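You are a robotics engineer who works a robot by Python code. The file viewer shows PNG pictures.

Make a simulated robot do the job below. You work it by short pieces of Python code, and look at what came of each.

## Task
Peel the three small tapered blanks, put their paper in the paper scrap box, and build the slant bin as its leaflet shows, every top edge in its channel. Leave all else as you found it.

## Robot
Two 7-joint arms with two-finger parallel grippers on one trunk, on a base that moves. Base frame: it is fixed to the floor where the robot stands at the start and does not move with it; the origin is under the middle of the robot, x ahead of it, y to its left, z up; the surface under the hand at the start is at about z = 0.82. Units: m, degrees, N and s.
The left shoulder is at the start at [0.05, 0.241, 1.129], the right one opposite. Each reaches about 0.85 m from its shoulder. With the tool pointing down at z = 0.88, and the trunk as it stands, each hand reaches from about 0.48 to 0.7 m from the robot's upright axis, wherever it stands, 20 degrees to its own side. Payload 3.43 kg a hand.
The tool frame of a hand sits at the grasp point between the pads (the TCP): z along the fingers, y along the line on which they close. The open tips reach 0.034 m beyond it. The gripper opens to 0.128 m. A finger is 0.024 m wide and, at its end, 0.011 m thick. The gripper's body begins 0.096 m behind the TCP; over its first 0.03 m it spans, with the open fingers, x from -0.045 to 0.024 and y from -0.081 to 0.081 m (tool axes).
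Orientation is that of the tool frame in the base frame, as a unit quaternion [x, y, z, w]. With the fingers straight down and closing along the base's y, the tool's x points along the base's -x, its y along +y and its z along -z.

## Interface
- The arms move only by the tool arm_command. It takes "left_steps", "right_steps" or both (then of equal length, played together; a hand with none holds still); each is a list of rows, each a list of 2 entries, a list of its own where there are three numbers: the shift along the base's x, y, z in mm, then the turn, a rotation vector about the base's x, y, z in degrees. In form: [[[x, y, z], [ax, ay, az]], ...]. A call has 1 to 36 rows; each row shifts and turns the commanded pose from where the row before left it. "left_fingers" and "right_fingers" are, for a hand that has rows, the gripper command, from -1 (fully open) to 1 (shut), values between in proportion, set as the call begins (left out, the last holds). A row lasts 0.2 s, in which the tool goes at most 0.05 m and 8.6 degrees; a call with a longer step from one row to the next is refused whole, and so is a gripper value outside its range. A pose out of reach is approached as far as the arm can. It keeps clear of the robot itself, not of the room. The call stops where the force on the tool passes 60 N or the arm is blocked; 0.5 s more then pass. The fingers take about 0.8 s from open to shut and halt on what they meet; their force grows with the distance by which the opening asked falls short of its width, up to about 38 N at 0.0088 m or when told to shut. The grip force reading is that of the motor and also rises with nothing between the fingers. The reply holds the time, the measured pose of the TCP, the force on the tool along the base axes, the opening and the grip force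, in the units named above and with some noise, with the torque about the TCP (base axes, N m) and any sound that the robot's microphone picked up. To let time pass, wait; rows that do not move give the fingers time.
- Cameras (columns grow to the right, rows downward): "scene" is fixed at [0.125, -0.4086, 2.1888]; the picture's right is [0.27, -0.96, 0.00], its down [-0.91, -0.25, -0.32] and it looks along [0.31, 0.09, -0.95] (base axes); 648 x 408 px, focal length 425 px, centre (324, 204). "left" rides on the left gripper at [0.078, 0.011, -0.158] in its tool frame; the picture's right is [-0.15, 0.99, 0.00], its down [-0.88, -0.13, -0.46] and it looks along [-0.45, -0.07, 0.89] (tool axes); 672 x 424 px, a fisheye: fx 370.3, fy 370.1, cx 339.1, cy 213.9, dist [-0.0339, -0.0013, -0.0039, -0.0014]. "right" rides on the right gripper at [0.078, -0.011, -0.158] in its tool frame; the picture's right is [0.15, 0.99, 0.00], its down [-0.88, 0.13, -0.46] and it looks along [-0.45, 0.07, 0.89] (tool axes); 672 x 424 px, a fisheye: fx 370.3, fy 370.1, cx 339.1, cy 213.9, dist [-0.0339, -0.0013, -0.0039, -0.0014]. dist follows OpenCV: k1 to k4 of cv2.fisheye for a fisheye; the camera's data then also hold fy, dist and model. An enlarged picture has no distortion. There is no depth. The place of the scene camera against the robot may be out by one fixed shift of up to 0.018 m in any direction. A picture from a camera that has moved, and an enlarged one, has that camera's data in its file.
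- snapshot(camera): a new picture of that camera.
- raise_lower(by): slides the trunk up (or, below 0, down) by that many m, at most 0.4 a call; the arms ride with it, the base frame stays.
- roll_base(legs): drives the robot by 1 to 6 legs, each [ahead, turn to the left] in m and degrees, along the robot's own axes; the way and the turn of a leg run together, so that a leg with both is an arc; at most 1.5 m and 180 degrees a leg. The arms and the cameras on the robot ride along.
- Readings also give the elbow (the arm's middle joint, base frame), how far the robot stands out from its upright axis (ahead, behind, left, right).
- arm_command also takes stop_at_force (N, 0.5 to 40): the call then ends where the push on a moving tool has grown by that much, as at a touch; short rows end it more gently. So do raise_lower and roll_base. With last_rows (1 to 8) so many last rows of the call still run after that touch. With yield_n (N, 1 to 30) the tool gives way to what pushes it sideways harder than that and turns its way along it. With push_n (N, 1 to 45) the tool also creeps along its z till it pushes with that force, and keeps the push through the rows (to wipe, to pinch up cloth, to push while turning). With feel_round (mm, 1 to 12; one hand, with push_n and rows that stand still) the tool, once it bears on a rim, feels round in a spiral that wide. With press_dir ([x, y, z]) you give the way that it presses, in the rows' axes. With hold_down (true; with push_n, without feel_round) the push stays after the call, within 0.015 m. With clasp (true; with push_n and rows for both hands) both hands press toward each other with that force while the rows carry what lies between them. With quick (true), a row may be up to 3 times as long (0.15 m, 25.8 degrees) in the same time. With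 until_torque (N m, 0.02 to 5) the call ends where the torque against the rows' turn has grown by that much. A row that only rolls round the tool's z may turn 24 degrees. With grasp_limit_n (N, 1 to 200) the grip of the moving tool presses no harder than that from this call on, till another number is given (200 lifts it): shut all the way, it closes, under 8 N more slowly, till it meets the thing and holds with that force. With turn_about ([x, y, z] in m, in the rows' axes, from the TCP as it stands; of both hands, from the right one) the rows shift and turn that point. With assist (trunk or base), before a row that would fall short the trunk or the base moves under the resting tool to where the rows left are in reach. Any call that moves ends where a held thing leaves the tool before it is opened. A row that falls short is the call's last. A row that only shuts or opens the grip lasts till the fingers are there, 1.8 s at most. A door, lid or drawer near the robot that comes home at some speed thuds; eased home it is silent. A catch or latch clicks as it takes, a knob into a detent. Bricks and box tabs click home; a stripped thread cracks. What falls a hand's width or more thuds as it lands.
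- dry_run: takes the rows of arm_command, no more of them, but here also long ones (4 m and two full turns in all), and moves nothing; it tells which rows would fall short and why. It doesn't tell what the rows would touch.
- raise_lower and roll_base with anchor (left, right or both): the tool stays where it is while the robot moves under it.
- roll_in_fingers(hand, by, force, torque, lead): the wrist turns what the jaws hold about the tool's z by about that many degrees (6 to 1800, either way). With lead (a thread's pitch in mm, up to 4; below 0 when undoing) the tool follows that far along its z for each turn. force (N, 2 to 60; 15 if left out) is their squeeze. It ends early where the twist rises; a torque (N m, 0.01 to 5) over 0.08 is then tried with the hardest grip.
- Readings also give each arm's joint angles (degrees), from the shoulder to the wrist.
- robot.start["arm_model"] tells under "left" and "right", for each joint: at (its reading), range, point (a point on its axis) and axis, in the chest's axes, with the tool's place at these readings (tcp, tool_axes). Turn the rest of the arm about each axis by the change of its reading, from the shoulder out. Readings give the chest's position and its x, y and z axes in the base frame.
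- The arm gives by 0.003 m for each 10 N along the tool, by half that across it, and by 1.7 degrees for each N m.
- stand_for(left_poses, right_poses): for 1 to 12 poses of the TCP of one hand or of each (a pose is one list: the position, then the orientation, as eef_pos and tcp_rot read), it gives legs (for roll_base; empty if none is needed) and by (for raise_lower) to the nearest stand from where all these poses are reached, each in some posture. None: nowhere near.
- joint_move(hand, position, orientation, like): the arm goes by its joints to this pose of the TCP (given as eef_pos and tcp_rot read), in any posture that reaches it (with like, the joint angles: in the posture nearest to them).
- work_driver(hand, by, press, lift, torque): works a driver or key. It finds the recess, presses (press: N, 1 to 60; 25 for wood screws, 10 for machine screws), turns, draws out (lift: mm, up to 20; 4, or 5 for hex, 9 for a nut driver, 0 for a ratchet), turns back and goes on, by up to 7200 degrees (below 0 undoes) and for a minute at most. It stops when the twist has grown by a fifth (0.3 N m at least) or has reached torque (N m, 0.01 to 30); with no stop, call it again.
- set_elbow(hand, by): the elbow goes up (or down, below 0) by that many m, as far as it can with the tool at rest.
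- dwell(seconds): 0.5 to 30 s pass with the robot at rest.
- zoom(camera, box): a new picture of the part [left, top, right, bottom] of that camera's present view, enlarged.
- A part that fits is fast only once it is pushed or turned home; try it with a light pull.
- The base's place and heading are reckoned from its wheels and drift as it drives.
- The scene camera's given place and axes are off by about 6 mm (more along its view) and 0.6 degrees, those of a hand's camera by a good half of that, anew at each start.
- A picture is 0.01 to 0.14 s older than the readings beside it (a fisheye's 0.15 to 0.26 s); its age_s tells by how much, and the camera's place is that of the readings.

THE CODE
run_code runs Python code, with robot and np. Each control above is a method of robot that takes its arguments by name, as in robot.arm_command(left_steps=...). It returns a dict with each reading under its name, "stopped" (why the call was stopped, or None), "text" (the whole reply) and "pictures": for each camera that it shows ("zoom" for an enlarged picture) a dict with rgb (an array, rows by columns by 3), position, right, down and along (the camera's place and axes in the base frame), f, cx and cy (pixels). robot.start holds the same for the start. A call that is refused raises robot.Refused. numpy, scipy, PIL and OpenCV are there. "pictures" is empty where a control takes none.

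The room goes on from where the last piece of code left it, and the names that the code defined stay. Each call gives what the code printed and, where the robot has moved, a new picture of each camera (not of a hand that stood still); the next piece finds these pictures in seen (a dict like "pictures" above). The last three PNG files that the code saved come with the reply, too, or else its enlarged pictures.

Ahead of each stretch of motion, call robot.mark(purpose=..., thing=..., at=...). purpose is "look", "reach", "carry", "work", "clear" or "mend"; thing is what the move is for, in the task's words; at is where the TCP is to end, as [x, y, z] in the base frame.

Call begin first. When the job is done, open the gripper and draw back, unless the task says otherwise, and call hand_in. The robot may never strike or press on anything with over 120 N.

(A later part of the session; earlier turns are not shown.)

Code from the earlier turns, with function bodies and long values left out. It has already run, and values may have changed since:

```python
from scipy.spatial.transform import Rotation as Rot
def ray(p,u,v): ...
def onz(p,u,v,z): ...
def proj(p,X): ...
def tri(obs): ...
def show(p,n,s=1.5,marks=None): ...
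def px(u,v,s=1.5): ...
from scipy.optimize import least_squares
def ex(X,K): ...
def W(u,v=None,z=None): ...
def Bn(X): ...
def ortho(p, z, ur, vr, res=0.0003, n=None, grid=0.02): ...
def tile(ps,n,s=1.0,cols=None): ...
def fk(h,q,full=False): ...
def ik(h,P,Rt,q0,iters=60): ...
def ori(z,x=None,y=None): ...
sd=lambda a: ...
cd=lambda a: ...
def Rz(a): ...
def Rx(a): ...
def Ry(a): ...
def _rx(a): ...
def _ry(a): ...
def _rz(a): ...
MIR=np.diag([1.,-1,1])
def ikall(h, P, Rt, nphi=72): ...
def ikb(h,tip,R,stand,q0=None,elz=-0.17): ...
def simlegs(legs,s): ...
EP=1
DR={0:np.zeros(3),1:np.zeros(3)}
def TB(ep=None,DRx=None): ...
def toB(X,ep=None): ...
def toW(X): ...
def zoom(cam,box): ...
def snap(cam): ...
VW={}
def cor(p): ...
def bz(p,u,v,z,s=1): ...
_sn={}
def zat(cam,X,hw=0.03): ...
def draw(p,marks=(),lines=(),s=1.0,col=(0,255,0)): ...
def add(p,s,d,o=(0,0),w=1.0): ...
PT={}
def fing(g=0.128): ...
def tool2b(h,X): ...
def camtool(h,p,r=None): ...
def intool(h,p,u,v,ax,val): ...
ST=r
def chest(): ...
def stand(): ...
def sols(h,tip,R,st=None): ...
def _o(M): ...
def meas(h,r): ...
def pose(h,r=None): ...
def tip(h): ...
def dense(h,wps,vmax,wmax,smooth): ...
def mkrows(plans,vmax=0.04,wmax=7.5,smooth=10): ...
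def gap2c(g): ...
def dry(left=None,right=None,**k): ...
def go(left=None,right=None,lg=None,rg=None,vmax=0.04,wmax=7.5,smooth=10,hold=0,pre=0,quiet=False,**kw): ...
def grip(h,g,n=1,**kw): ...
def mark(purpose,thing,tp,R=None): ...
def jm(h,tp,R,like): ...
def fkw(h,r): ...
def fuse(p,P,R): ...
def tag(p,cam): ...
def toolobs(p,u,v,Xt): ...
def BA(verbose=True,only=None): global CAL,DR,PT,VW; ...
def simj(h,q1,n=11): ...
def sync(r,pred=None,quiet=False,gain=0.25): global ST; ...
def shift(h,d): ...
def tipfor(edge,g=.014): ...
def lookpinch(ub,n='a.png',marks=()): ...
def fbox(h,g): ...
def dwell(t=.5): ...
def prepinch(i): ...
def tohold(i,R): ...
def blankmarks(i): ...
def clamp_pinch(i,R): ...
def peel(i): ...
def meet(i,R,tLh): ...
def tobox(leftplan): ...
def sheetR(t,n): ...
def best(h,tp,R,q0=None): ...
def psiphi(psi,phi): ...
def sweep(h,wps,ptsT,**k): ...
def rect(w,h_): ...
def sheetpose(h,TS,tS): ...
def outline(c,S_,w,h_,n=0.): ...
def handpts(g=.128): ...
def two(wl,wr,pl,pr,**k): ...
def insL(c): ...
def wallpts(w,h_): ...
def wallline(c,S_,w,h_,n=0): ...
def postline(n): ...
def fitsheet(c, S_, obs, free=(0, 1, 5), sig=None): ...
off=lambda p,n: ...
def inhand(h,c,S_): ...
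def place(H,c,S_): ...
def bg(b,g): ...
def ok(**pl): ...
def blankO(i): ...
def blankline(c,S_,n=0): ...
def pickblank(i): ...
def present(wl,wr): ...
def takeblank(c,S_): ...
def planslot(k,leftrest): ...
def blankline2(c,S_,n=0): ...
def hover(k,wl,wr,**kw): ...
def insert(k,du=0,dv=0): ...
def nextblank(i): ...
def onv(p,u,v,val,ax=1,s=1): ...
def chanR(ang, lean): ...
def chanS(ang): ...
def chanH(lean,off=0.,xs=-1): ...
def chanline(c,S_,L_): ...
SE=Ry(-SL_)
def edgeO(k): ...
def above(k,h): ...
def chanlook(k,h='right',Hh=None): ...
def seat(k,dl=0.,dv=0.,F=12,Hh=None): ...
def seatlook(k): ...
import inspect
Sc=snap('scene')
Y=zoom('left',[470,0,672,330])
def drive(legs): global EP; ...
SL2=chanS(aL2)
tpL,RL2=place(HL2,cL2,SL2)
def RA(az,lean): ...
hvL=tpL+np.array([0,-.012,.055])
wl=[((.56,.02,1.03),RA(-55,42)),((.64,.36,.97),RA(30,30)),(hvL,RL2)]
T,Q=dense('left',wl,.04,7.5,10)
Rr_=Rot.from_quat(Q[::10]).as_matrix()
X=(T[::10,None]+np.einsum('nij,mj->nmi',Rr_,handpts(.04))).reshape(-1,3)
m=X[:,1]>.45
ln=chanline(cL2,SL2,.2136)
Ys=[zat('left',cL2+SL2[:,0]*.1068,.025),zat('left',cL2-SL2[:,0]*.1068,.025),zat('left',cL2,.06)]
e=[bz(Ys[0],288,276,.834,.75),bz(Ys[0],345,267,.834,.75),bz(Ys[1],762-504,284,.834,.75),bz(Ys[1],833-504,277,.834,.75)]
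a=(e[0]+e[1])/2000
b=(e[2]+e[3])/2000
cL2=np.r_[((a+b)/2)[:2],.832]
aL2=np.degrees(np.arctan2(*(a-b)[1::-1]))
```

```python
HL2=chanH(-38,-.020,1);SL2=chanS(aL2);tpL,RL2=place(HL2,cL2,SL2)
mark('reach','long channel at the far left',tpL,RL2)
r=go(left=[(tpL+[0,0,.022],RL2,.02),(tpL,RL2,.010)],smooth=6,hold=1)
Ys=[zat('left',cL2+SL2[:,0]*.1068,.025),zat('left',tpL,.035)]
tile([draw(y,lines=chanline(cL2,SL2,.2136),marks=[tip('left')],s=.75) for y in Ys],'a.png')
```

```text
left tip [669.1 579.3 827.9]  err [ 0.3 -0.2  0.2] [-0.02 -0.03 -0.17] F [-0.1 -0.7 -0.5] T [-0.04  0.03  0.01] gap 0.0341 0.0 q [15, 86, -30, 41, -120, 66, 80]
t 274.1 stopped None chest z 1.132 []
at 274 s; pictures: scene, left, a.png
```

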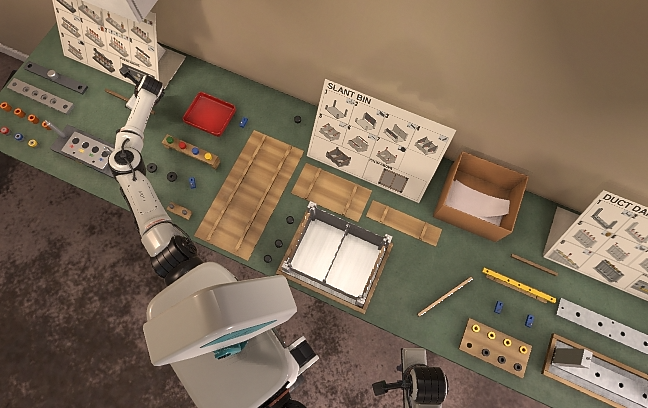

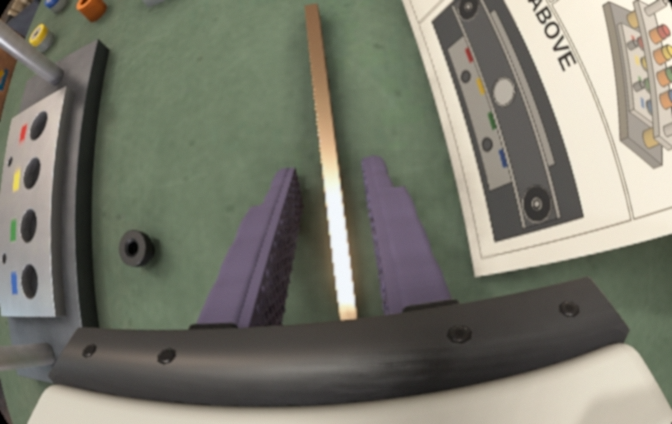

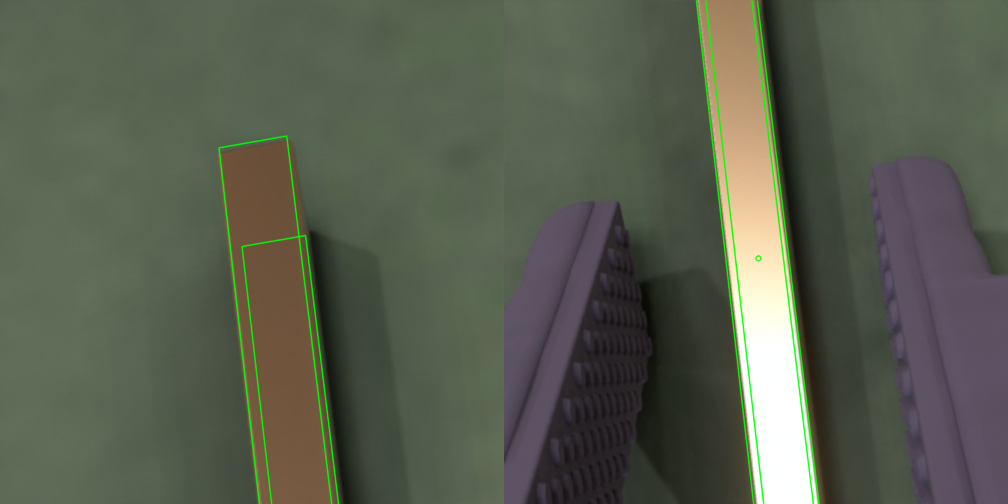

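```python
r=grip('left',0,2)
cS3=np.array([.6919,-.9072,.832]);aS3=89.6
cL1=np.array([.4782,-.6777,.832]);aL1=-32.8
WF=np.array([.351,-.3126,.8845]);WB=np.array([.541,-.3126,.9465])
def tasks():
    T={}
    H3=chanH(10,0,1)
    T['S3pick']=('right',[place(H3,cS3,chanS(aS3))]);T['S3put']=('right',[place(H3,above(1,.01),SE)])
    H1=chanH(15,.024,-1)
    T['L1pick']=('right',[place(H1,cL1,chanS(aL1))]);T['L1put']=('right',[place(H1,WF+[0,0,.01],chanS(-90))])
    T['L2put']=('left',[place(HL2,WB+[0,0,.01],chanS(-90))])
    T['cap4']=('left',[((.846,.015,.83),RA(a,l)) for a in (-10,0) for l in (45,)])
    return T
res=[]
for u in (.07,.09):
  for v in (-.40,-.43,-.46):
    for hd in (-6,0,6):
        ms={}
        for n,(h,ps) in tasks().items():
            m=-1
            for tp,R in ps:
                s=sols(h,tp,R,(u,v,hd,1.13));s=s[s[:,9]>-.13] if len(s) else s
                if len(s): m=max(m,s[:,10].max())
            ms[n]=round(m)
        print(u,v,hd,ms)
tile([snap('left')],'a.png',1.2)
```

```text
left tip [669.1 579.3 827.9]  err [ 0.1 -0.1 -0.1] [ 0.05  0.03 -0.07] F [0.2 0.3 0.2] T [ 0.03 -0.01 -0.01] gap 0.0083 37.8 q [15, 86, -30, 41, -120, 66, 80]
t 275.1 stopped None chest z 1.132 []
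0.07 -0.4 -6 {'S3pick': -1, 'S3put': 15, 'L1pick': 31, 'L1put': 26, 'L2put': 38, 'cap4': 55}
0.07 -0.4 0 {'S3pick': -1, 'S3put': 21, 'L1pick': 33, 'L1put': 22, 'L2put': 44, 'cap4': 46}
0.07 -0.4 6 {'S3pick': 33, 'S3put': 28, 'L1pick': 30, 'L1put': 17, 'L2put': 47, 'cap4': 31}
0.07 -0.43 -6 {'S3pick': -1, 'S3put': 9, 'L1pick': 31, 'L1put': 26, 'L2put': 39, 'cap4': 52}
0.07 -0.43 0 {'S3pick': 23, 'S3put': 16, 'L1pick': 34, 'L1put': 27, 'L2put': 45, 'cap4': 41}
0.07 -0.43 6 {'S3pick': 35, 'S3put': 23, 'L1pick': 30, 'L1put': 22, 'L2put': 46, 'cap4': 22}
0.07 -0.46 -6 {'S3pick': -1, 'S3put': 3, 'L1pick': 33, 'L1put': 20, 'L2put': 41, 'cap4': 46}
0.07 -0.46 0 {'S3pick': 32, 'S3put': 10, 'L1pick': 34, 'L1put': 26, 'L2put': 47, 'cap4': 33}
0.07 -0.46 6 {'S3pick': 34, 'S3put': 17, 'L1pick': 32, 'L1put': 27, 'L2put': 44, 'cap4': -1}
0.09 -0.4 -6 {'S3pick': -1, 'S3put': 15, 'L1pick': 32, 'L1put': 23, 'L2put': 33, 'cap4': 58}
0.09 -0.4 0 {'S3pick': 32, 'S3put': 21, 'L1pick': 31, 'L1put': 19, 'L2put': 39, 'cap4': 55}
0.09 -0.4 6 {'S3pick': 33, 'S3put': 27, 'L1pick': 31, 'L1put': 14, 'L2put': 46, 'cap4': 44}
0.09 -0.43 -6 {'S3pick': 17, 'S3put': 9, 'L1pick': 32, 'L1put': 25, 'L2put': 34, 'cap4': 57}
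0.09 -0.43 0 {'S3pick': 33, 'S3put': 16, 'L1pick': 35, 'L1put': 24, 'L2put': 40, 'cap4': 51}
0.09 -0.43 6 {'S3pick': 35, 'S3put': 22, 'L1pick': 30, 'L1put': 19, 'L2put': 46, 'cap4': 38}
0.09 -0.46 -6 {'S3pick': 28, 'S3put': 4, 'L1pick': 32, 'L1put': 19, 'L2put': 36, 'cap4': 54}
0.09 -0.46 0 {'S3pick': 33, 'S3put': 10, 'L1pick': 35, 'L1put': 25, 'L2put': 41, 'cap4': 45}
0.09 -0.46 6 {'S3pick': 34, 'S3put': 17, 'L1pick': 30, 'L1put': 25, 'L2put': 46, 'cap4': 30}
at 275 s; pictures: scene, left, a.png
```

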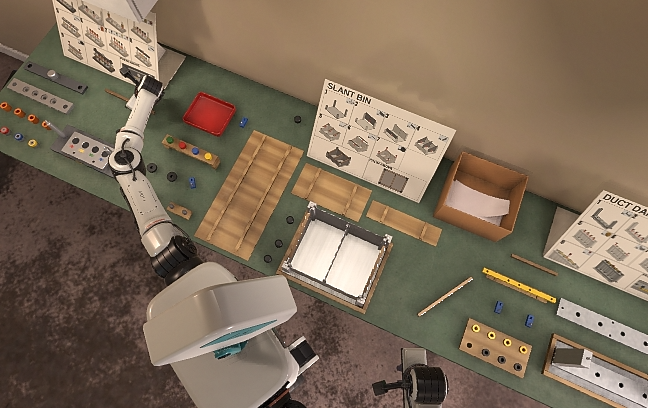

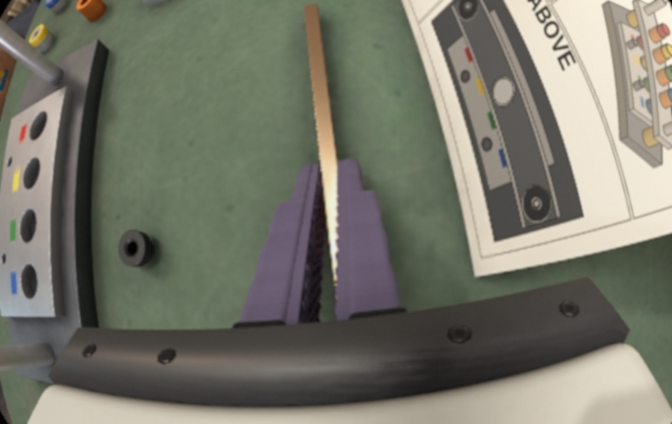

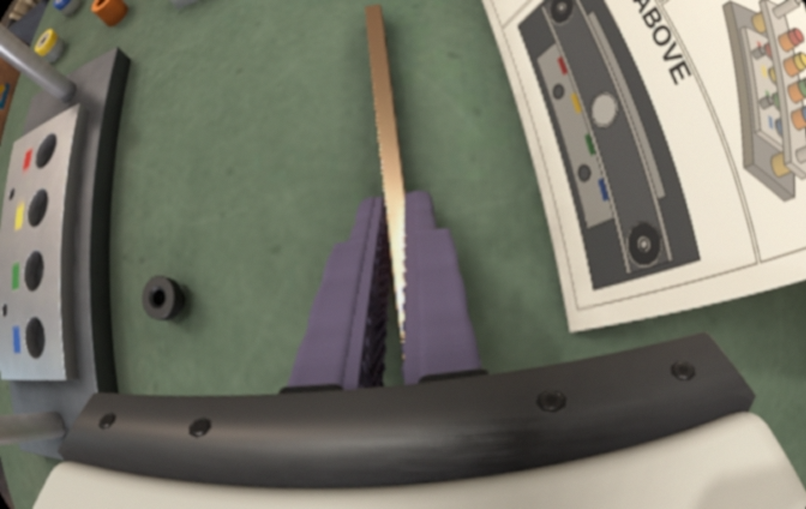

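```python
s0=(.0612,-.150,2.85)
def rr_(u,v): 
    o,d=ray(cor(Y),*px(u,v,1.3));Rs=Rz(s0[2]);return Rs.T@(o-[s0[0],s0[1],0]),Rs.T@d
def symm(a,b):
    o,d=rr_(*a);o2,d2=rr_(*b);o2=MIR@o2;d2=MIR@d2
    t=np.linalg.lstsq(np.c_[d,-d2],o2-o,rcond=None)[0];return ((o+d*t[0])*1000).round(),((o2+d2*t[1])*1000).round()
print(symm((425,655),(350,577)),symm((413,610),(370,572)),symm((552,448),(384,402)))
zb=symm((425,655),(350,577))[0][2]/1000
for p_ in ((484,686),(591,681),(667,655),(740,580),(655,735),(515,785)):
    o,d=rr_(*p_);print(p_,[((o+d*(z-o[2])/d[2])*1000).round().tolist() for z in (zb-.15,zb,zb+.06)])
Yq=zoom('scene',[160,270,380,408]);tile([Yq],'a.png',1.5)
```

```text
(array([140.,  79., 932.]), array([139.,  79., 933.])) (array([141.,  41., 960.]), array([141.,  41., 959.])) (array([ 151.,   91., 1102.]), array([ 150.,   91., 1103.]))
(484, 686) [[-48.0, 20.0, 782.0], [118.0, 128.0, 932.0], [184.0, 171.0, 992.0]]
(591, 681) [[-177.0, 42.0, 782.0], [38.0, 141.0, 932.0], [123.0, 181.0, 992.0]]
(667, 655) [[-301.0, 20.0, 782.0], [-40.0, 127.0, 932.0], [65.0, 171.0, 992.0]]
(740, 580) [[-548.0, -103.0, 782.0], [-193.0, 51.0, 932.0], [-51.0, 113.0, 992.0]]
(655, 735) [[-167.0, 132.0, 782.0], [44.0, 197.0, 932.0], [128.0, 224.0, 992.0]]
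(515, 785) [[23.0, 165.0, 782.0], [162.0, 218.0, 932.0], [217.0, 239.0, 992.0]]
at 275 s; pictures: a.png
```

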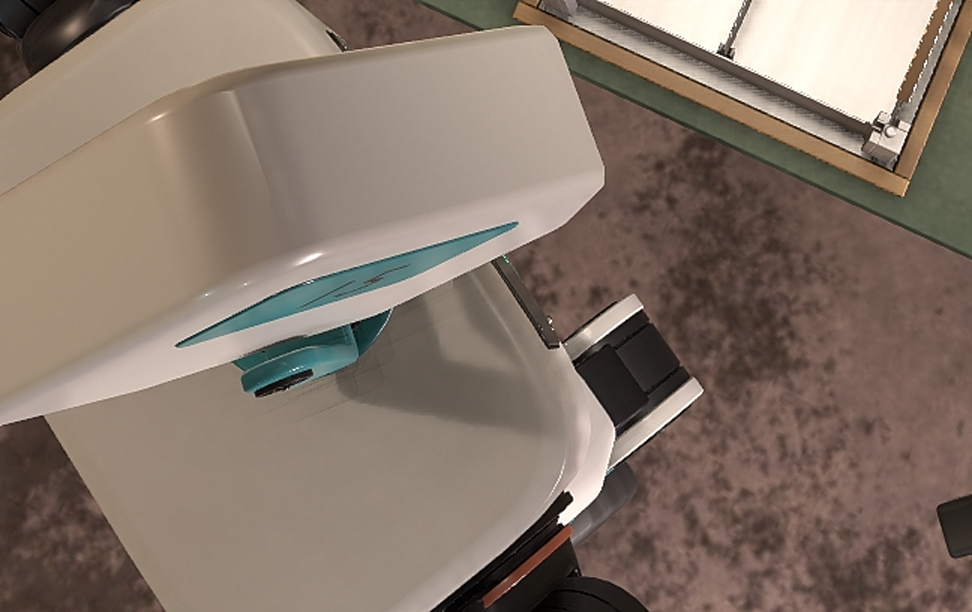

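```python
def chanpts(H,L_): 
    RS,tS=H;return np.array([RS.T@(np.array([a,0,z])-tS) for a in np.linspace(-L_/2,L_/2,7) for z in (.002,-.013)])
ptsL2=np.vstack([handpts(.008),chanpts(HL2,.2136)])
tLc=np.array([.50,-.07,1.07]);RLc=RA(-80,45)
wl=[(tpL+[0,-.005,.05],RL2,.02),((.59,.36,.99),RA(30,35)),(tLc,RLc)]
print(ok(left=wl));sweep('left',wl,ptsL2)
legs=[[0,-56.5],[.281,0],[0,88]]
print(simlegs(legs,stand()[:3])[[19,39,59]])
mark('carry','long channel',tLc,RLc)
r=go(left=wl,hold=1)
tile([snap('left')],'a.png',1.0)
```

```text
27 every row is in reach
True
{'leaflet': 257, 'zmin': 819, 'FL': 228, 'FR': 331, 'BL': 109, 'BR': 258, 'other': 516}
[[  0.061   -0.1505 -85.1768]
 [  0.0847  -0.4305 -85.1768]
 [  0.0847  -0.4305   2.8232]]
left tip [ 500.   -70.2 1069.9]  err [ 0.  -0.6 -0.4] [-0.11  0.16 -0.03] F [ 0.1  0.1 -0.5] T [0.04 0.01 0.03] gap 0.0083 37.7 q [98, 106, -67, 132, -54, 72, -22]
t 280.9 stopped None chest z 1.1368 []
at 281 s; pictures: scene, left, a.png
```

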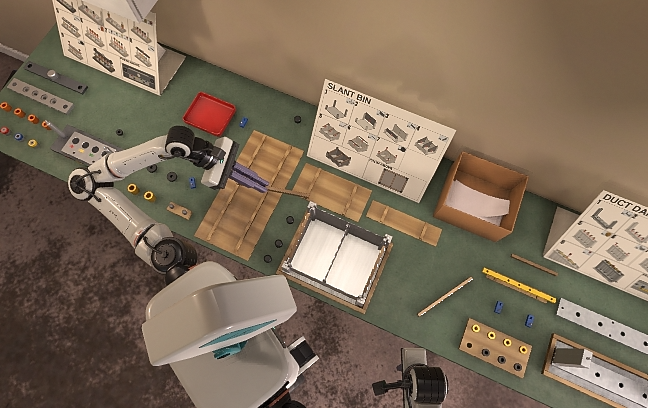

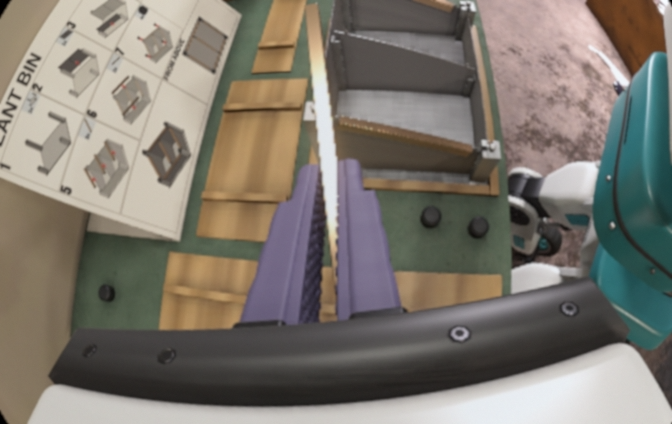

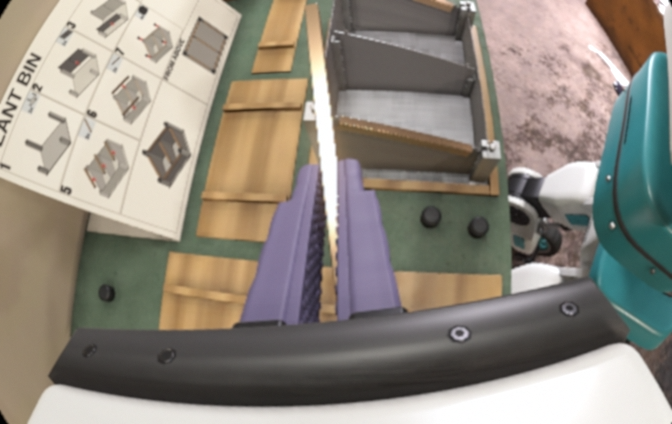

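```python
Ys=[zoom('left',[55,105,165,215]),zoom('left',[70,50,170,150]),zoom('left',[115,0,205,90]),zoom('left',[170,0,250,90])]
Yk=[zat('left',PT['cap1']-[0,0,.008],.025),zat('left',PT['cap2']-[0,0,.008],.025),zat('left',[.846,.015,.828],.025)]
tile([np.ascontiguousarray(np.rot90(y['rgb'],-1)) for y in Ys],'a.png',.9,2);tile(Yk,'b.png',.7)
print(ST['text'])
```

```text
clock: 280.9
left_eef_pos: [0.4807, -0.1336, 1.0942]
left_tcp_rot: [0.657, -0.649, 0.271, 0.271]
left_contact_force: [0.1, 0.1, -0.5]
left_wrist_torque: [0.04, 0.0, 0.03]
left_finger_gap: 0.0083
left_gripper_force: 37.7
left_joint angles: [97.5, 106.5, -67.1, 131.6, -53.9, 71.6, -21.7]
left_elbow: [0.3544, 0.2774, 1.1372]
right_eef_pos: [0.0961, -0.6261, 1.0837]
right_tcp_rot: [0.614, 0.789, -0.001, -0.001]
right_contact_force: [-0.9, 0.0, 0.0]
right_wrist_torque: [0.01, 0.0, 0.0]
right_finger_gap: 0.0221
right_gripper_force: 0.1
right_joint angles: [121.1, 71.9, -87.8, 118.4, -65.1, 112.8, -90.5]
right_elbow: [-0.1756, -0.6743, 1.2003]
left joints allow a turn about the tool's z of: [150.0, -250.0]
trunk travel left (down, up): [-0.303, 0.098]
robot x, y, heading: [0.0336, -0.1649, -37.9]
stands out: [0.391, 0.28, 0.607, 0.592]
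chest position: [0.0366, -0.1643, 1.1368]
chest axes: [[0.7878, -0.6159, -0.0001], [0.6159, 0.7878, 0.0], [0.0001, 0.0, 1.0]]
at 281 s; pictures: a.png, b.png
```

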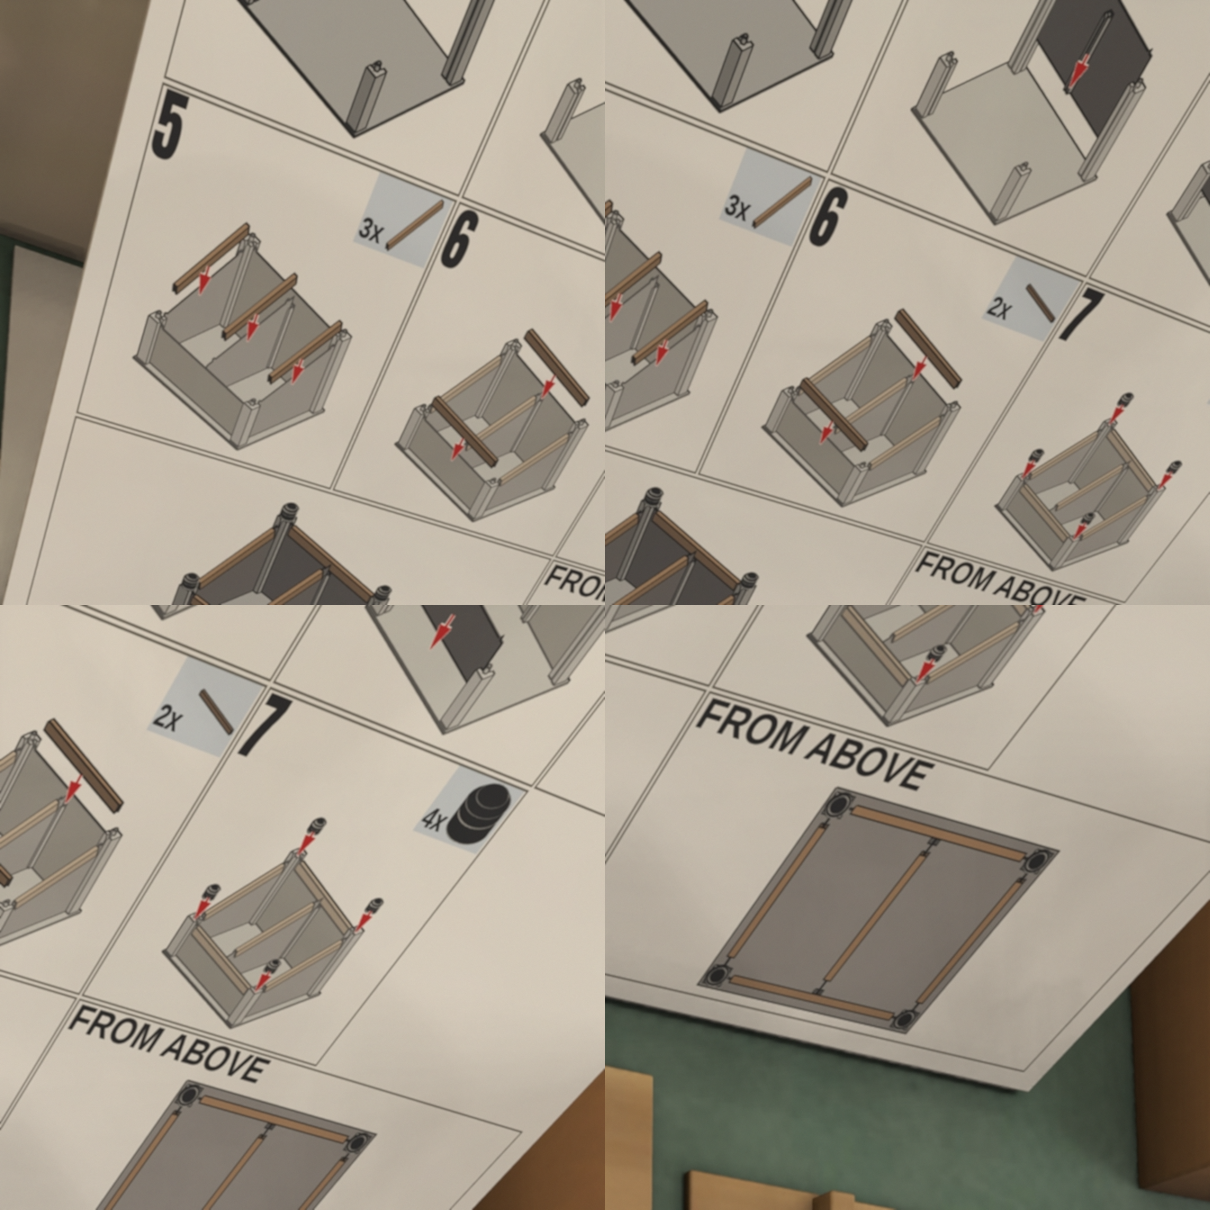

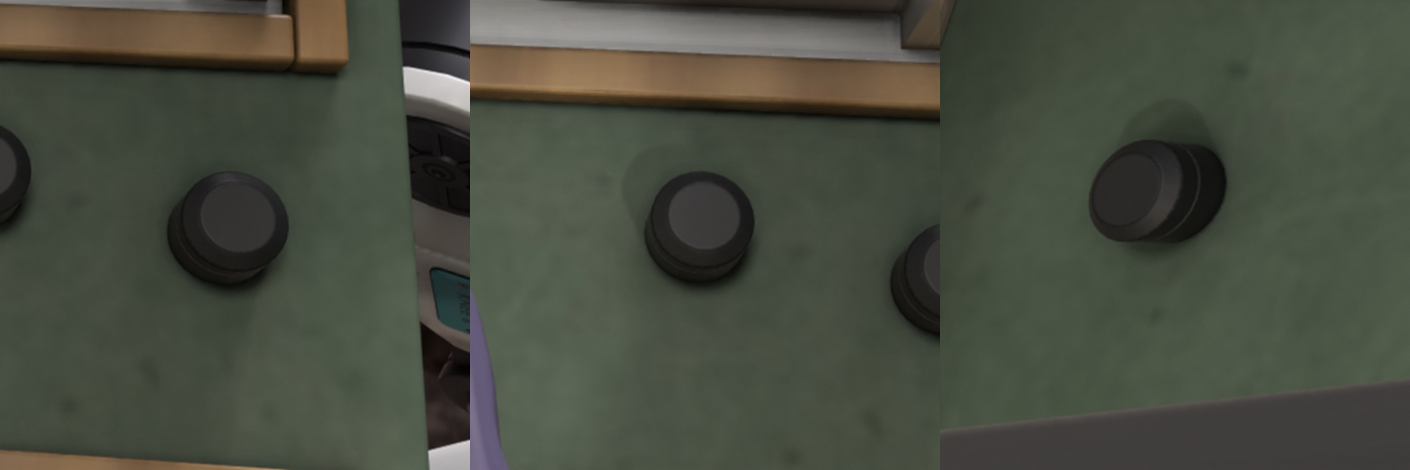

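```python
print('cap4',bz(Yk[2],187,190,.836,.7),'cap1',bz(Yk[0],238,219,.836,.7),'cap2',bz(Yk[1],234,215,.836,.7),'edge',bz(Yk[0],404,100,.819,.7))
H3=chanH(10,0,1);tp3,R3=place(H3,cS3,chanS(aS3))
mark('reach','third short channel',tp3,R3)
r=drive(legs)
```

```text
cap4 [857.1   6.4 836. ] cap1 [ 352.9 -116.7  836. ] cap2 [ 412.8 -128.2  836. ] edge [ 306.4 -154.4  819. ]
left tip [ 409.3 -138.3 1070. ]  err [-102.4  -73.7    0.1] [-0.14  0.07 31.48] F [-0.1  0.2 -0.6] T [0.04 0.02 0.01] gap 0.0083 38.7 q [97, 107, -67, 132, -54, 72, -22]
right tip [ 423.8 -744.6 1049.4]  err [ 226.9 -149.1   -0.4] [-0.02  0.06 31.33] F [ 0.2 -0.4 -0.1] T [-0.02 -0.    0.  ] gap 0.0221 0.0 q [121, 72, -88, 118, -65, 113, -90]
t 289.2 stopped None chest z 1.1364 []
stand [ 0.078  -0.4346  2.6741  1.1364]
at 289 s; pictures: scene, right, left
```

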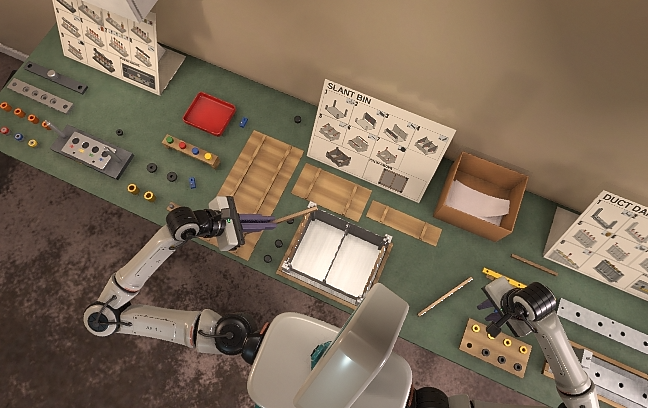

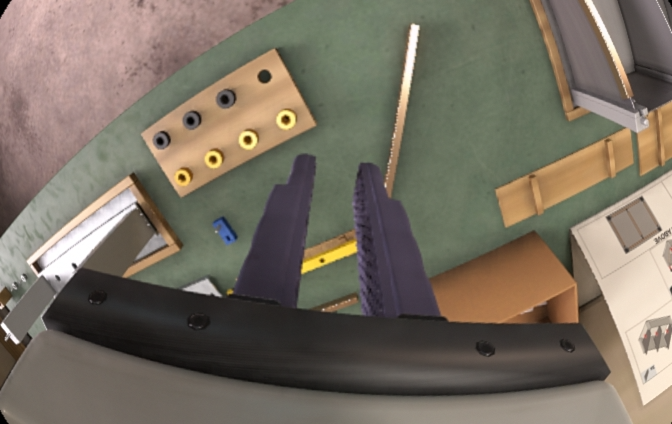

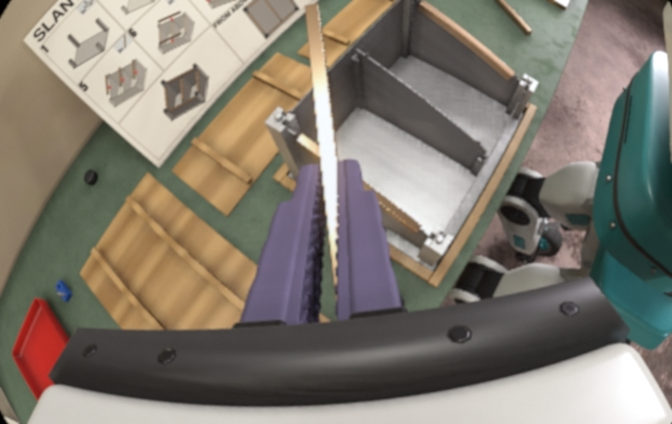

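```python
ln=[postline(n) for n in ('FL','FR','BL','BR')]
Ys=[zat('left',PT['sFL'],.022),zat('left',PT['sFR'],.022),zat('left',PT['sBL'],.022),zat('right',PT['sBR'],.022)]
tile([draw(y,lines=ln,s=1) for y in Ys],'a.png',cols=2)
for y,n in zip(Ys,('FL','FR','BL','BR')): print(n,{k:proj(cor(y),PT[n+'_'+k])[0].round().tolist() for k in ('nl','nr','fr','fl')})
```

```text
FL {'nl': [349.0, 451.0], 'nr': [429.0, 328.0], 'fr': [298.0, 246.0], 'fl': [217.0, 366.0]}
FR {'nl': [337.0, 454.0], 'nr': [398.0, 358.0], 'fr': [271.0, 302.0], 'fl': [208.0, 396.0]}
BL {'nl': [366.0, 466.0], 'nr': [459.0, 352.0], 'fr': [344.0, 280.0], 'fl': [248.0, 393.0]}
BR {'nl': [332.0, 228.0], 'nr': [145.0, 306.0], 'fr': [142.0, 455.0], 'fl': [324.0, 381.0]}
at 289 s; pictures: a.png
```

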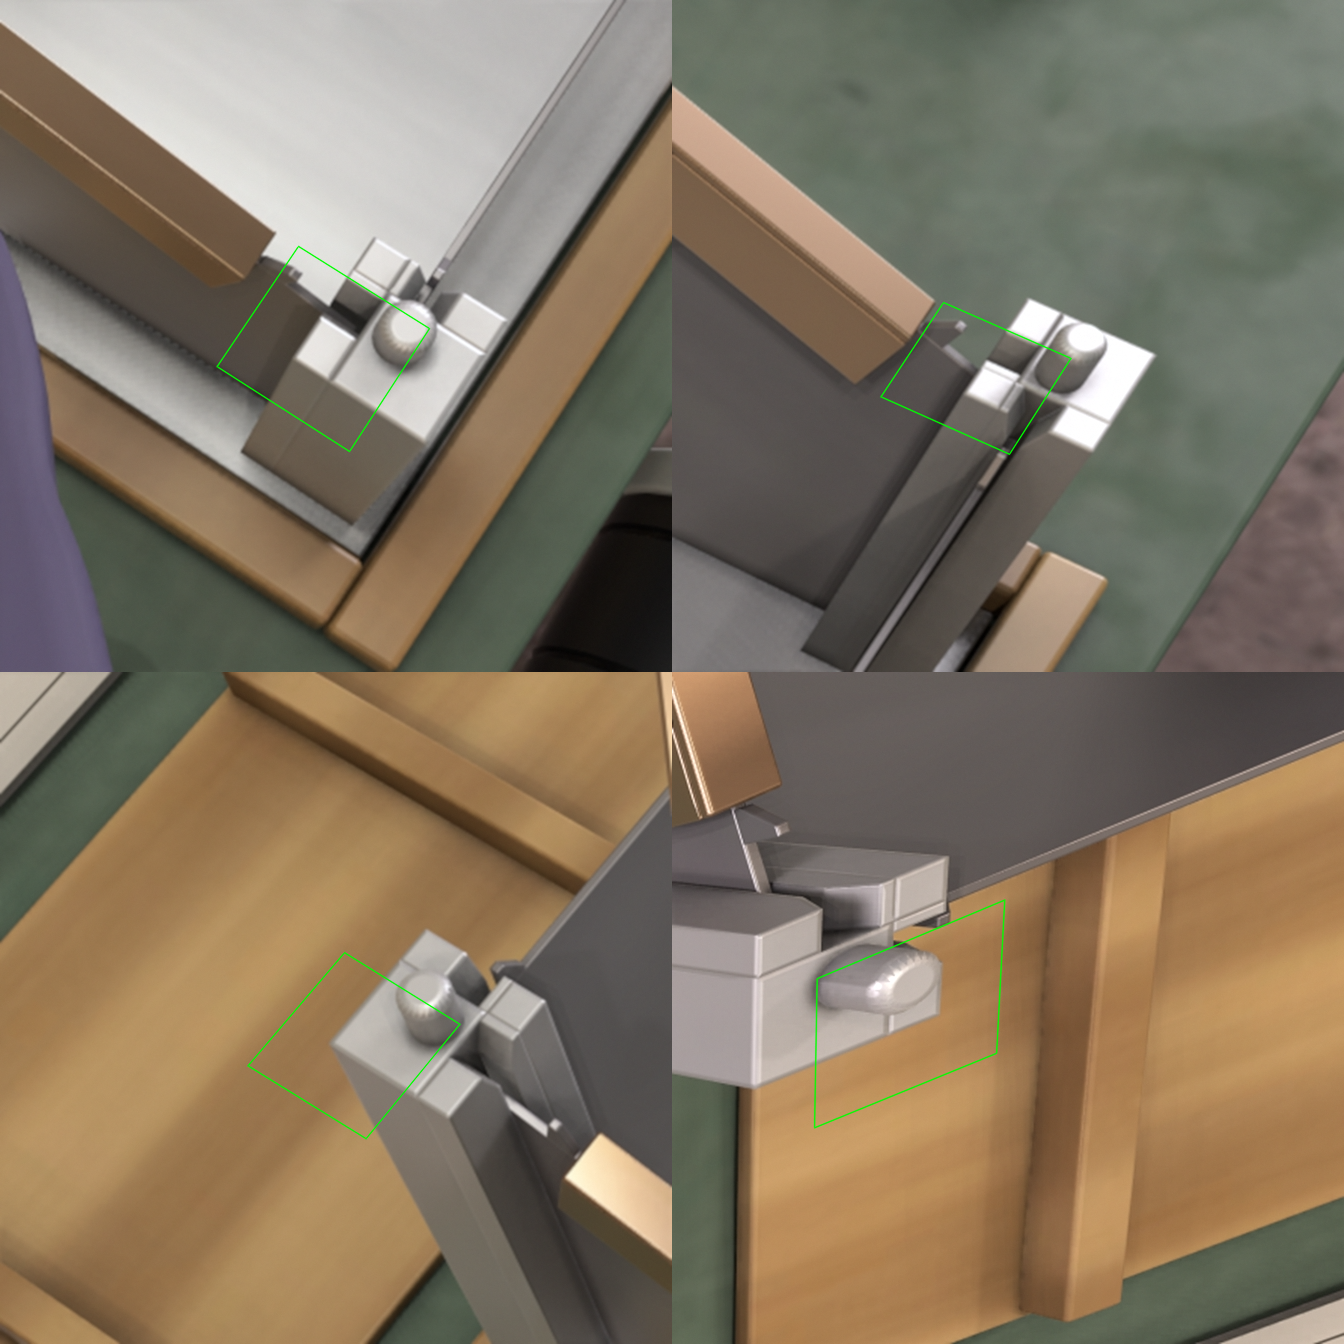

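```python
RO=[]
def addc(p,n,d,s=1,o=(0,0)):
    for k,(u,v) in d.items(): RO.append(({kk:vv for kk,vv in p.items() if kk!='rgb'},PT[n+'_'+k] if n else np.array(k),*px(u-o[0],v-o[1],s)))
def reloc():
    obs=[o for o in RO if o[0]['ep']==EP];views=sorted({o[0]['view'] for o in obs})
    def res(x,raw=False):
        DR[EP]=x[:3].copy()
        for i,v in enumerate(views): VW[v]=x[3+6*i:9+6*i].copy()
        E_=[]
        for p,X,u,v in obs:
            o,d=ray(cor(p),u,v);w=X-o;E_.append(w-d*(w@d))
        if raw: return np.linalg.norm(E_,axis=1)*1000
        return np.r_[np.ravel(E_)/.0004,x[3:]/np.tile([.0007]*3+[.0015]*3,len(views))]
    s=least_squares(res,np.r_[DR[EP],np.zeros(6*len(views))],x_scale=1e-3)
    print('res',res(s.x,True).round(1));print('DR',(DR[EP][:2]*1000).round(1),np.degrees(DR[EP][2]).round(2),'stand',np.round(stand(),4))
    for v in views: print(v,(VW[v][:3]*1000).round(1),np.degrees(VW[v][3:]).round(2))
addc(Ys[0],'FL',dict(nl=(425,443),nr=(507,320),fr=(374,237),fl=(292,358)))
addc(Ys[1],'FR',dict(nl=(419,451),nr=(483,355),fr=(356,299),fl=(291,394)))
addc(Ys[2],'BL',dict(nl=(449,446),nr=(546,328),fr=(427,258),fl=(330,371)))
addc(Ys[3],'BR',dict(nl=(276,184),nr=(84,264),fr=(82,414),fl=(268,341)))
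reloc();_sn.clear()
Yk=[zat('right',cL1+chanS(aL1)[:,0]*-.1068,.025),zat('right',cS3,.05),zat('left',[.852,.01,.83],.025)]
tile([draw(y,lines=ln,s=.5) for y in Ys]+[draw(y,lines=chanline(cL1,chanS(aL1),.2136)+chanline(cS3,chanS(aS3),.1513),s=.5) for y in Yk],'a.png',cols=4)
print(tip('left'),tip('right'))
```

```text
res [0.  0.2 0.  0.2 0.3 0.1 0.2 0.2 0.2 0.6 0.1 0.1 0.2 0.2 0.2 0.2]
DR [10.3 16.6] 0.85 stand [ 0.0884 -0.4304  3.237   1.1364]
('left', 289.2) [-0.3  0.2  0.2] [-0.    0.   -0.04]
('right', 289.2) [-0.4 -0.2  0.4] [ 0.   -0.06 -0.03]
[ 0.4168 -0.1308  1.07  ] [ 0.4372 -0.737   1.0494]
at 289 s; pictures: a.png
```

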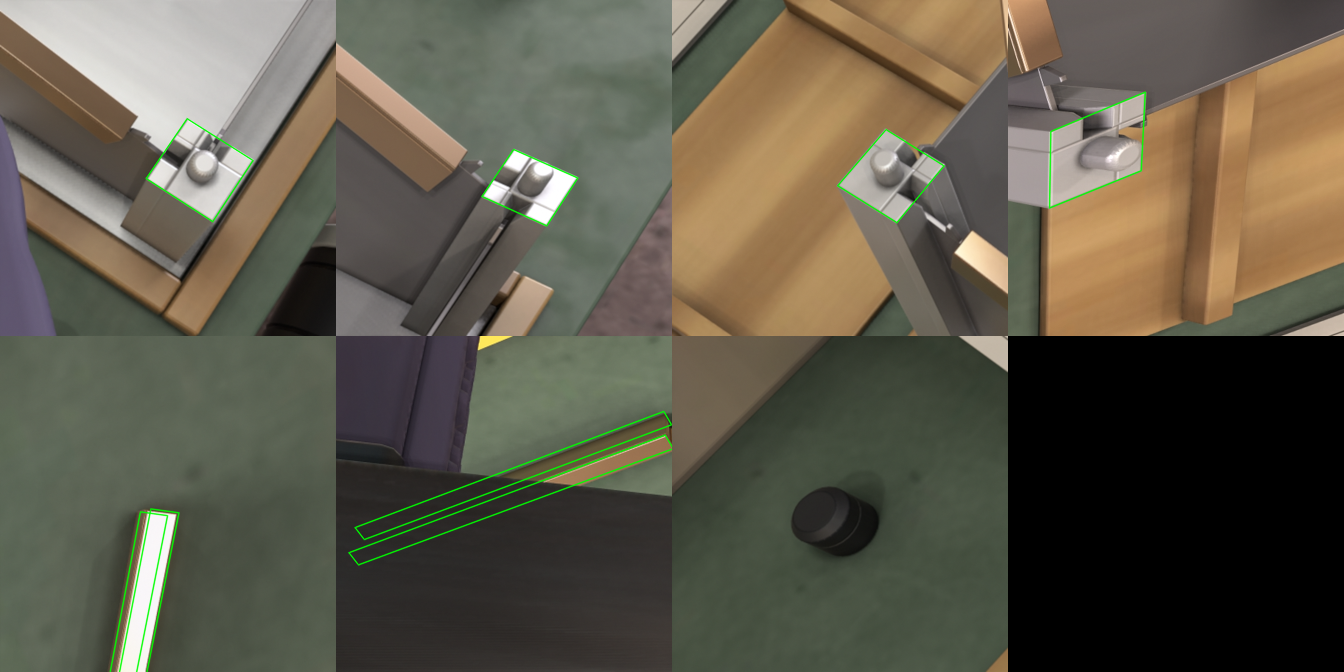

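```python
print('cap4',bz(Yk[2],(817-672),(512-336),.836,.5))
hv3=tp3+[-.003,.004,.05]
wr=[((.62,-.86,.97),Rz(12)@R3),(hv3,R3)]
tLw2=np.array([.455,-.015,1.05]);RLw2=RA(-90,62)
wl=[(tLw2,RLw2)]
print(ok(left=wl,right=wr));sweep('left',wl,ptsL2)
mark('reach','third short channel',hv3,R3)
r=go(left=wl,right=wr,rg=.026,hold=2)
S3S=chanS(aS3)
Ys=[zat('right',cS3+S3S[:,0]*.0756,.025),zat('right',cS3-S3S[:,0]*.0756,.025),zat('right',cS3,.07)]
tile([draw(y,lines=chanline(cS3,S3S,.1513),s=.75) for y in Ys],'a.png')
```

```text
cap4 [852.7  17.  836. ]
12 every row is in reach
True
{'leaflet': 367, 'zmin': 1007, 'FL': 173, 'FR': 301, 'BL': 121, 'BR': 234, 'other': 516}
left tip [ 455.   -15.  1049.8]  err [-0.1 -0.1 -0.3] [ 0.3   0.02 -0.04] F [-0.4  0.4 -0.6] T [ 0.03  0.05 -0.01] gap 0.0083 37.6 q [89, 81, -79, 68, -31, 109, -90]
right tip [ 689.  -903.3  872.3]  err [ 0.3 -0.4 -1. ] [-0.15  0.1   0.1 ] F [ 0.5  0.4 -0.1] T [ 0.   -0.02  0.  ] gap 0.0265 0.1 q [95, 47, -100, 50, -94, 89, -84]
t 292.2 stopped None chest z 1.1283 []
at 292 s; pictures: scene, right, left, a.png
```

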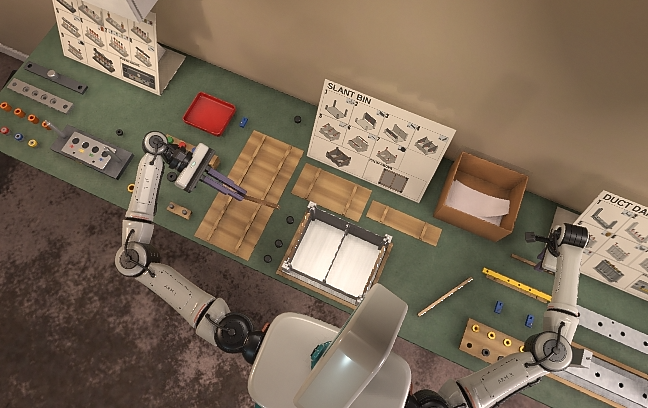

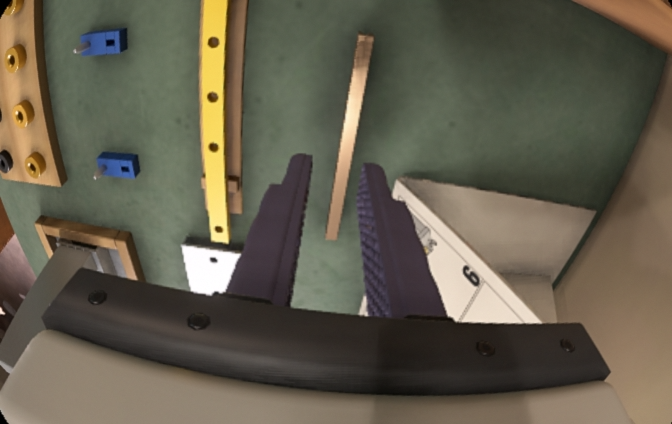

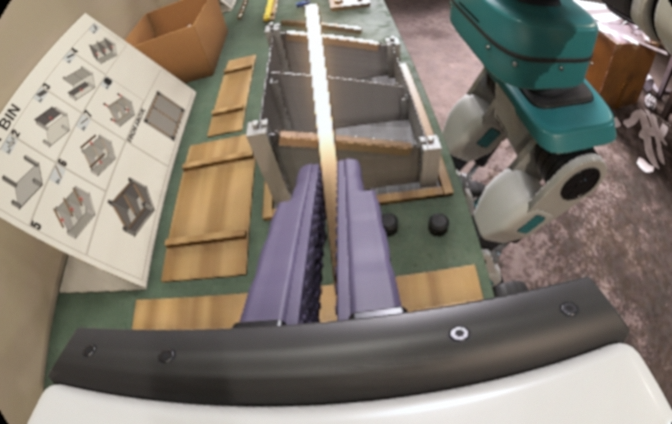

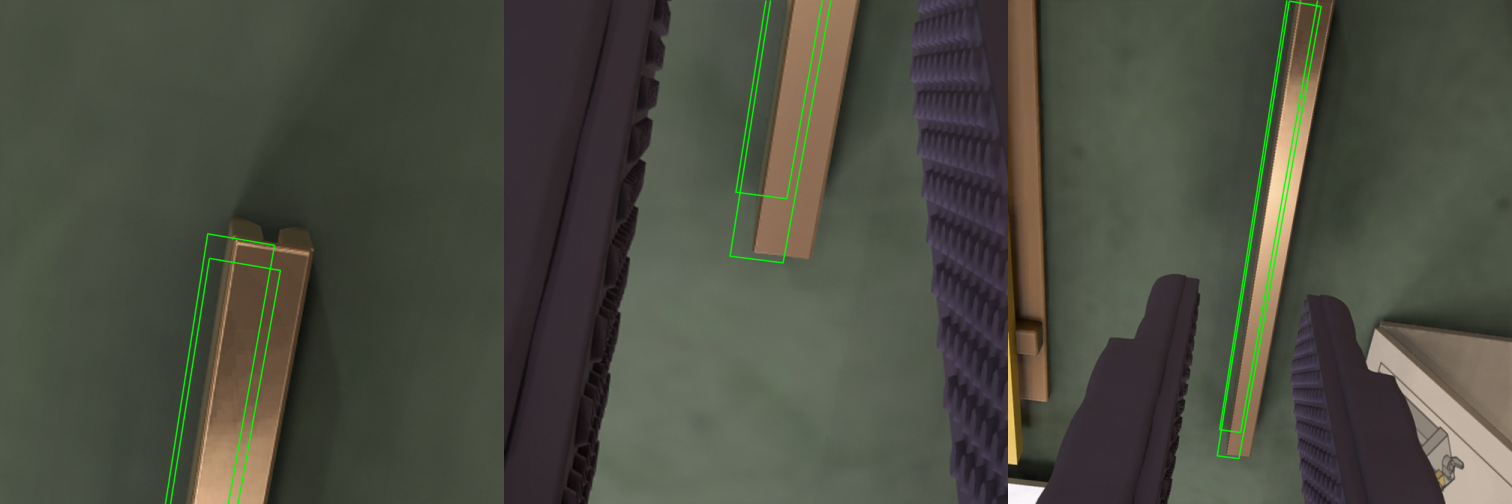

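```python
def fitchan(Ya_,pa,Yb_,pb,s=.75):
    e=[bz(Ya_,*q,.834,s) for q in pa]+[bz(Yb_,*q,.834,s) for q in pb]
    a=(e[0]+e[1])/2000;b=(e[2]+e[3])/2000;c=np.r_[((a+b)/2)[:2],.832];an=np.degrees(np.arctan2(*(a-b)[1::-1]));print(c,an,'len',np.linalg.norm(a-b));return c,an
cS3,aS3=fitchan(Ys[0],((235,239),(313,251)),Ys[1],((249,252),(305,259)))
S3S=chanS(aS3);tp3,R3=place(H3,cS3,S3S)
print('leaflet corner',bz(Ys[2],1381-1008,324,.82,.75))
mark('reach','third short channel',tp3,R3)
r=go(right=[(tp3+[0,0,.022],R3,.02),(tp3,R3,.010)],smooth=6,hold=1)
Ys=[zat('right',cS3+S3S[:,0]*.0756,.025),zat('right',tp3,.035)]
tile([draw(y,lines=chanline(cS3,S3S,.1513),marks=[tip('right')],s=.75) for y in Ys],'a.png')
```

```text
[ 0.6952 -0.9054  0.832 ] 89.8495189815563 len 0.15230052527814855
leaflet corner [ 736.6 -927.1  820. ]
right tip [ 695.3 -905.3  822.7]  err [0.7 0.4 0.3] [-0.16  0.03 -0.16] F [0.7 0.6 0.2] T [-0.01 -0.01 -0.03] gap 0.0265 0.1 q [90, 44, -100, 45, -93, 84, -85]
t 293.7 stopped None chest z 1.1283 []
at 294 s; pictures: scene, right, a.png
```

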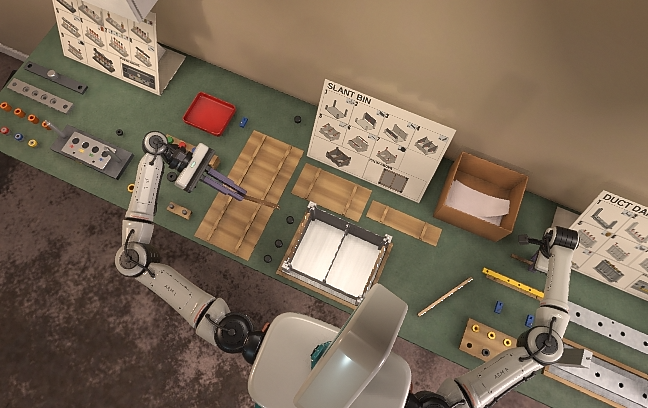

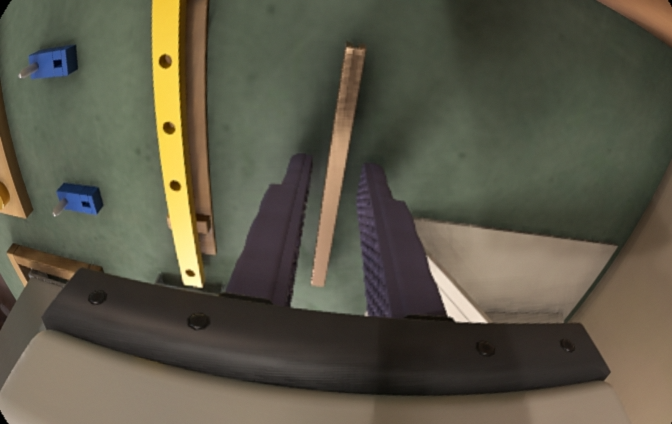

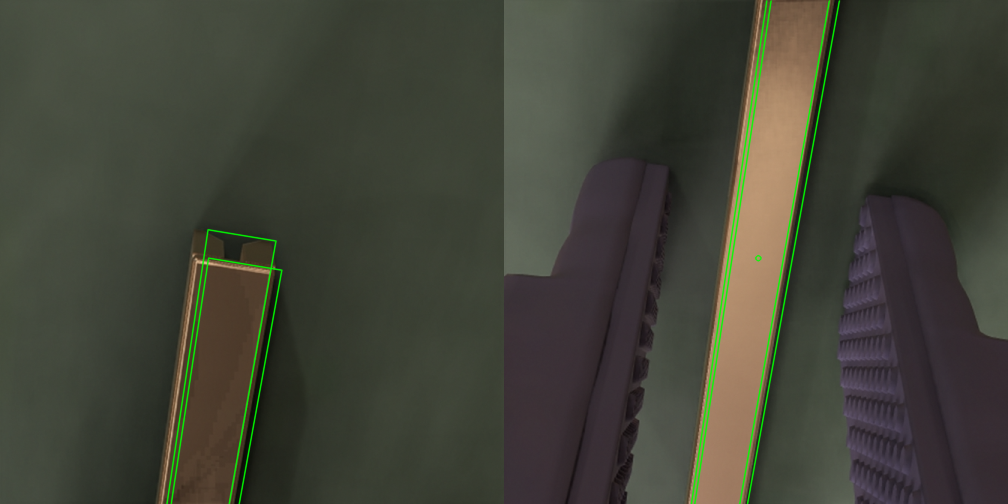

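```python
r=grip('right',0,2)
pts3=np.vstack([handpts(.008),chanpts(H3,.1513)])
hv=place(H3,above(1,.021),SE)
wr=[(tp3+[-.003,0,.05],R3,.02),((.59,-.82,.95),Rz(-22)@R3),(place(H3,np.array([.455,-.48,.995]),Rz(12)@SE)),(place(H3,above(1,.065),SE)),(*hv,.02)]
print(ok(right=wr));sweep('right',wr,pts3)
def boxclear(h,w,pts):
    T,Q=dense(h,w,.04,7.5,10);X=(T[::5,None]+np.einsum('nij,mj->nmi',Rot.from_quat(Q[::5]).as_matrix(),pts)).reshape(-1,3)
    d=np.c_[np.maximum(.711-X[:,0],0),np.maximum(np.maximum(-.771-X[:,1],X[:,1]+.553),0),np.maximum(X[:,2]-.954,0)];print('box',np.linalg.norm(d,axis=1).min().round(3))
boxclear('right',wr,pts3)
Ys=[zat('right',cS3+S3S[:,0]*.0756,.02),zat('right',cS3-S3S[:,0]*.0756,.02)]
tile([draw(y,lines=chanline(cS3,S3S,.1513),s=.75) for y in Ys],'a.png')
```

```text
right tip [ 695.3 -905.3  822.7]  err [0.4 0.3 0.1] [-0.11  0.09 -0.19] F [-0.2 -0.  -0.2] T [-0.    0.01 -0.03] gap 0.0082 38.4 q [90, 44, -100, 45, -93, 84, -85]
t 294.7 stopped None chest z 1.1283 []
24 every row is in reach
True
{'leaflet': 278, 'zmin': 819, 'FL': 114, 'FR': 53, 'BL': 115, 'BR': 40, 'other': 217}
box 0.052
at 295 s; pictures: scene, right, a.png
```

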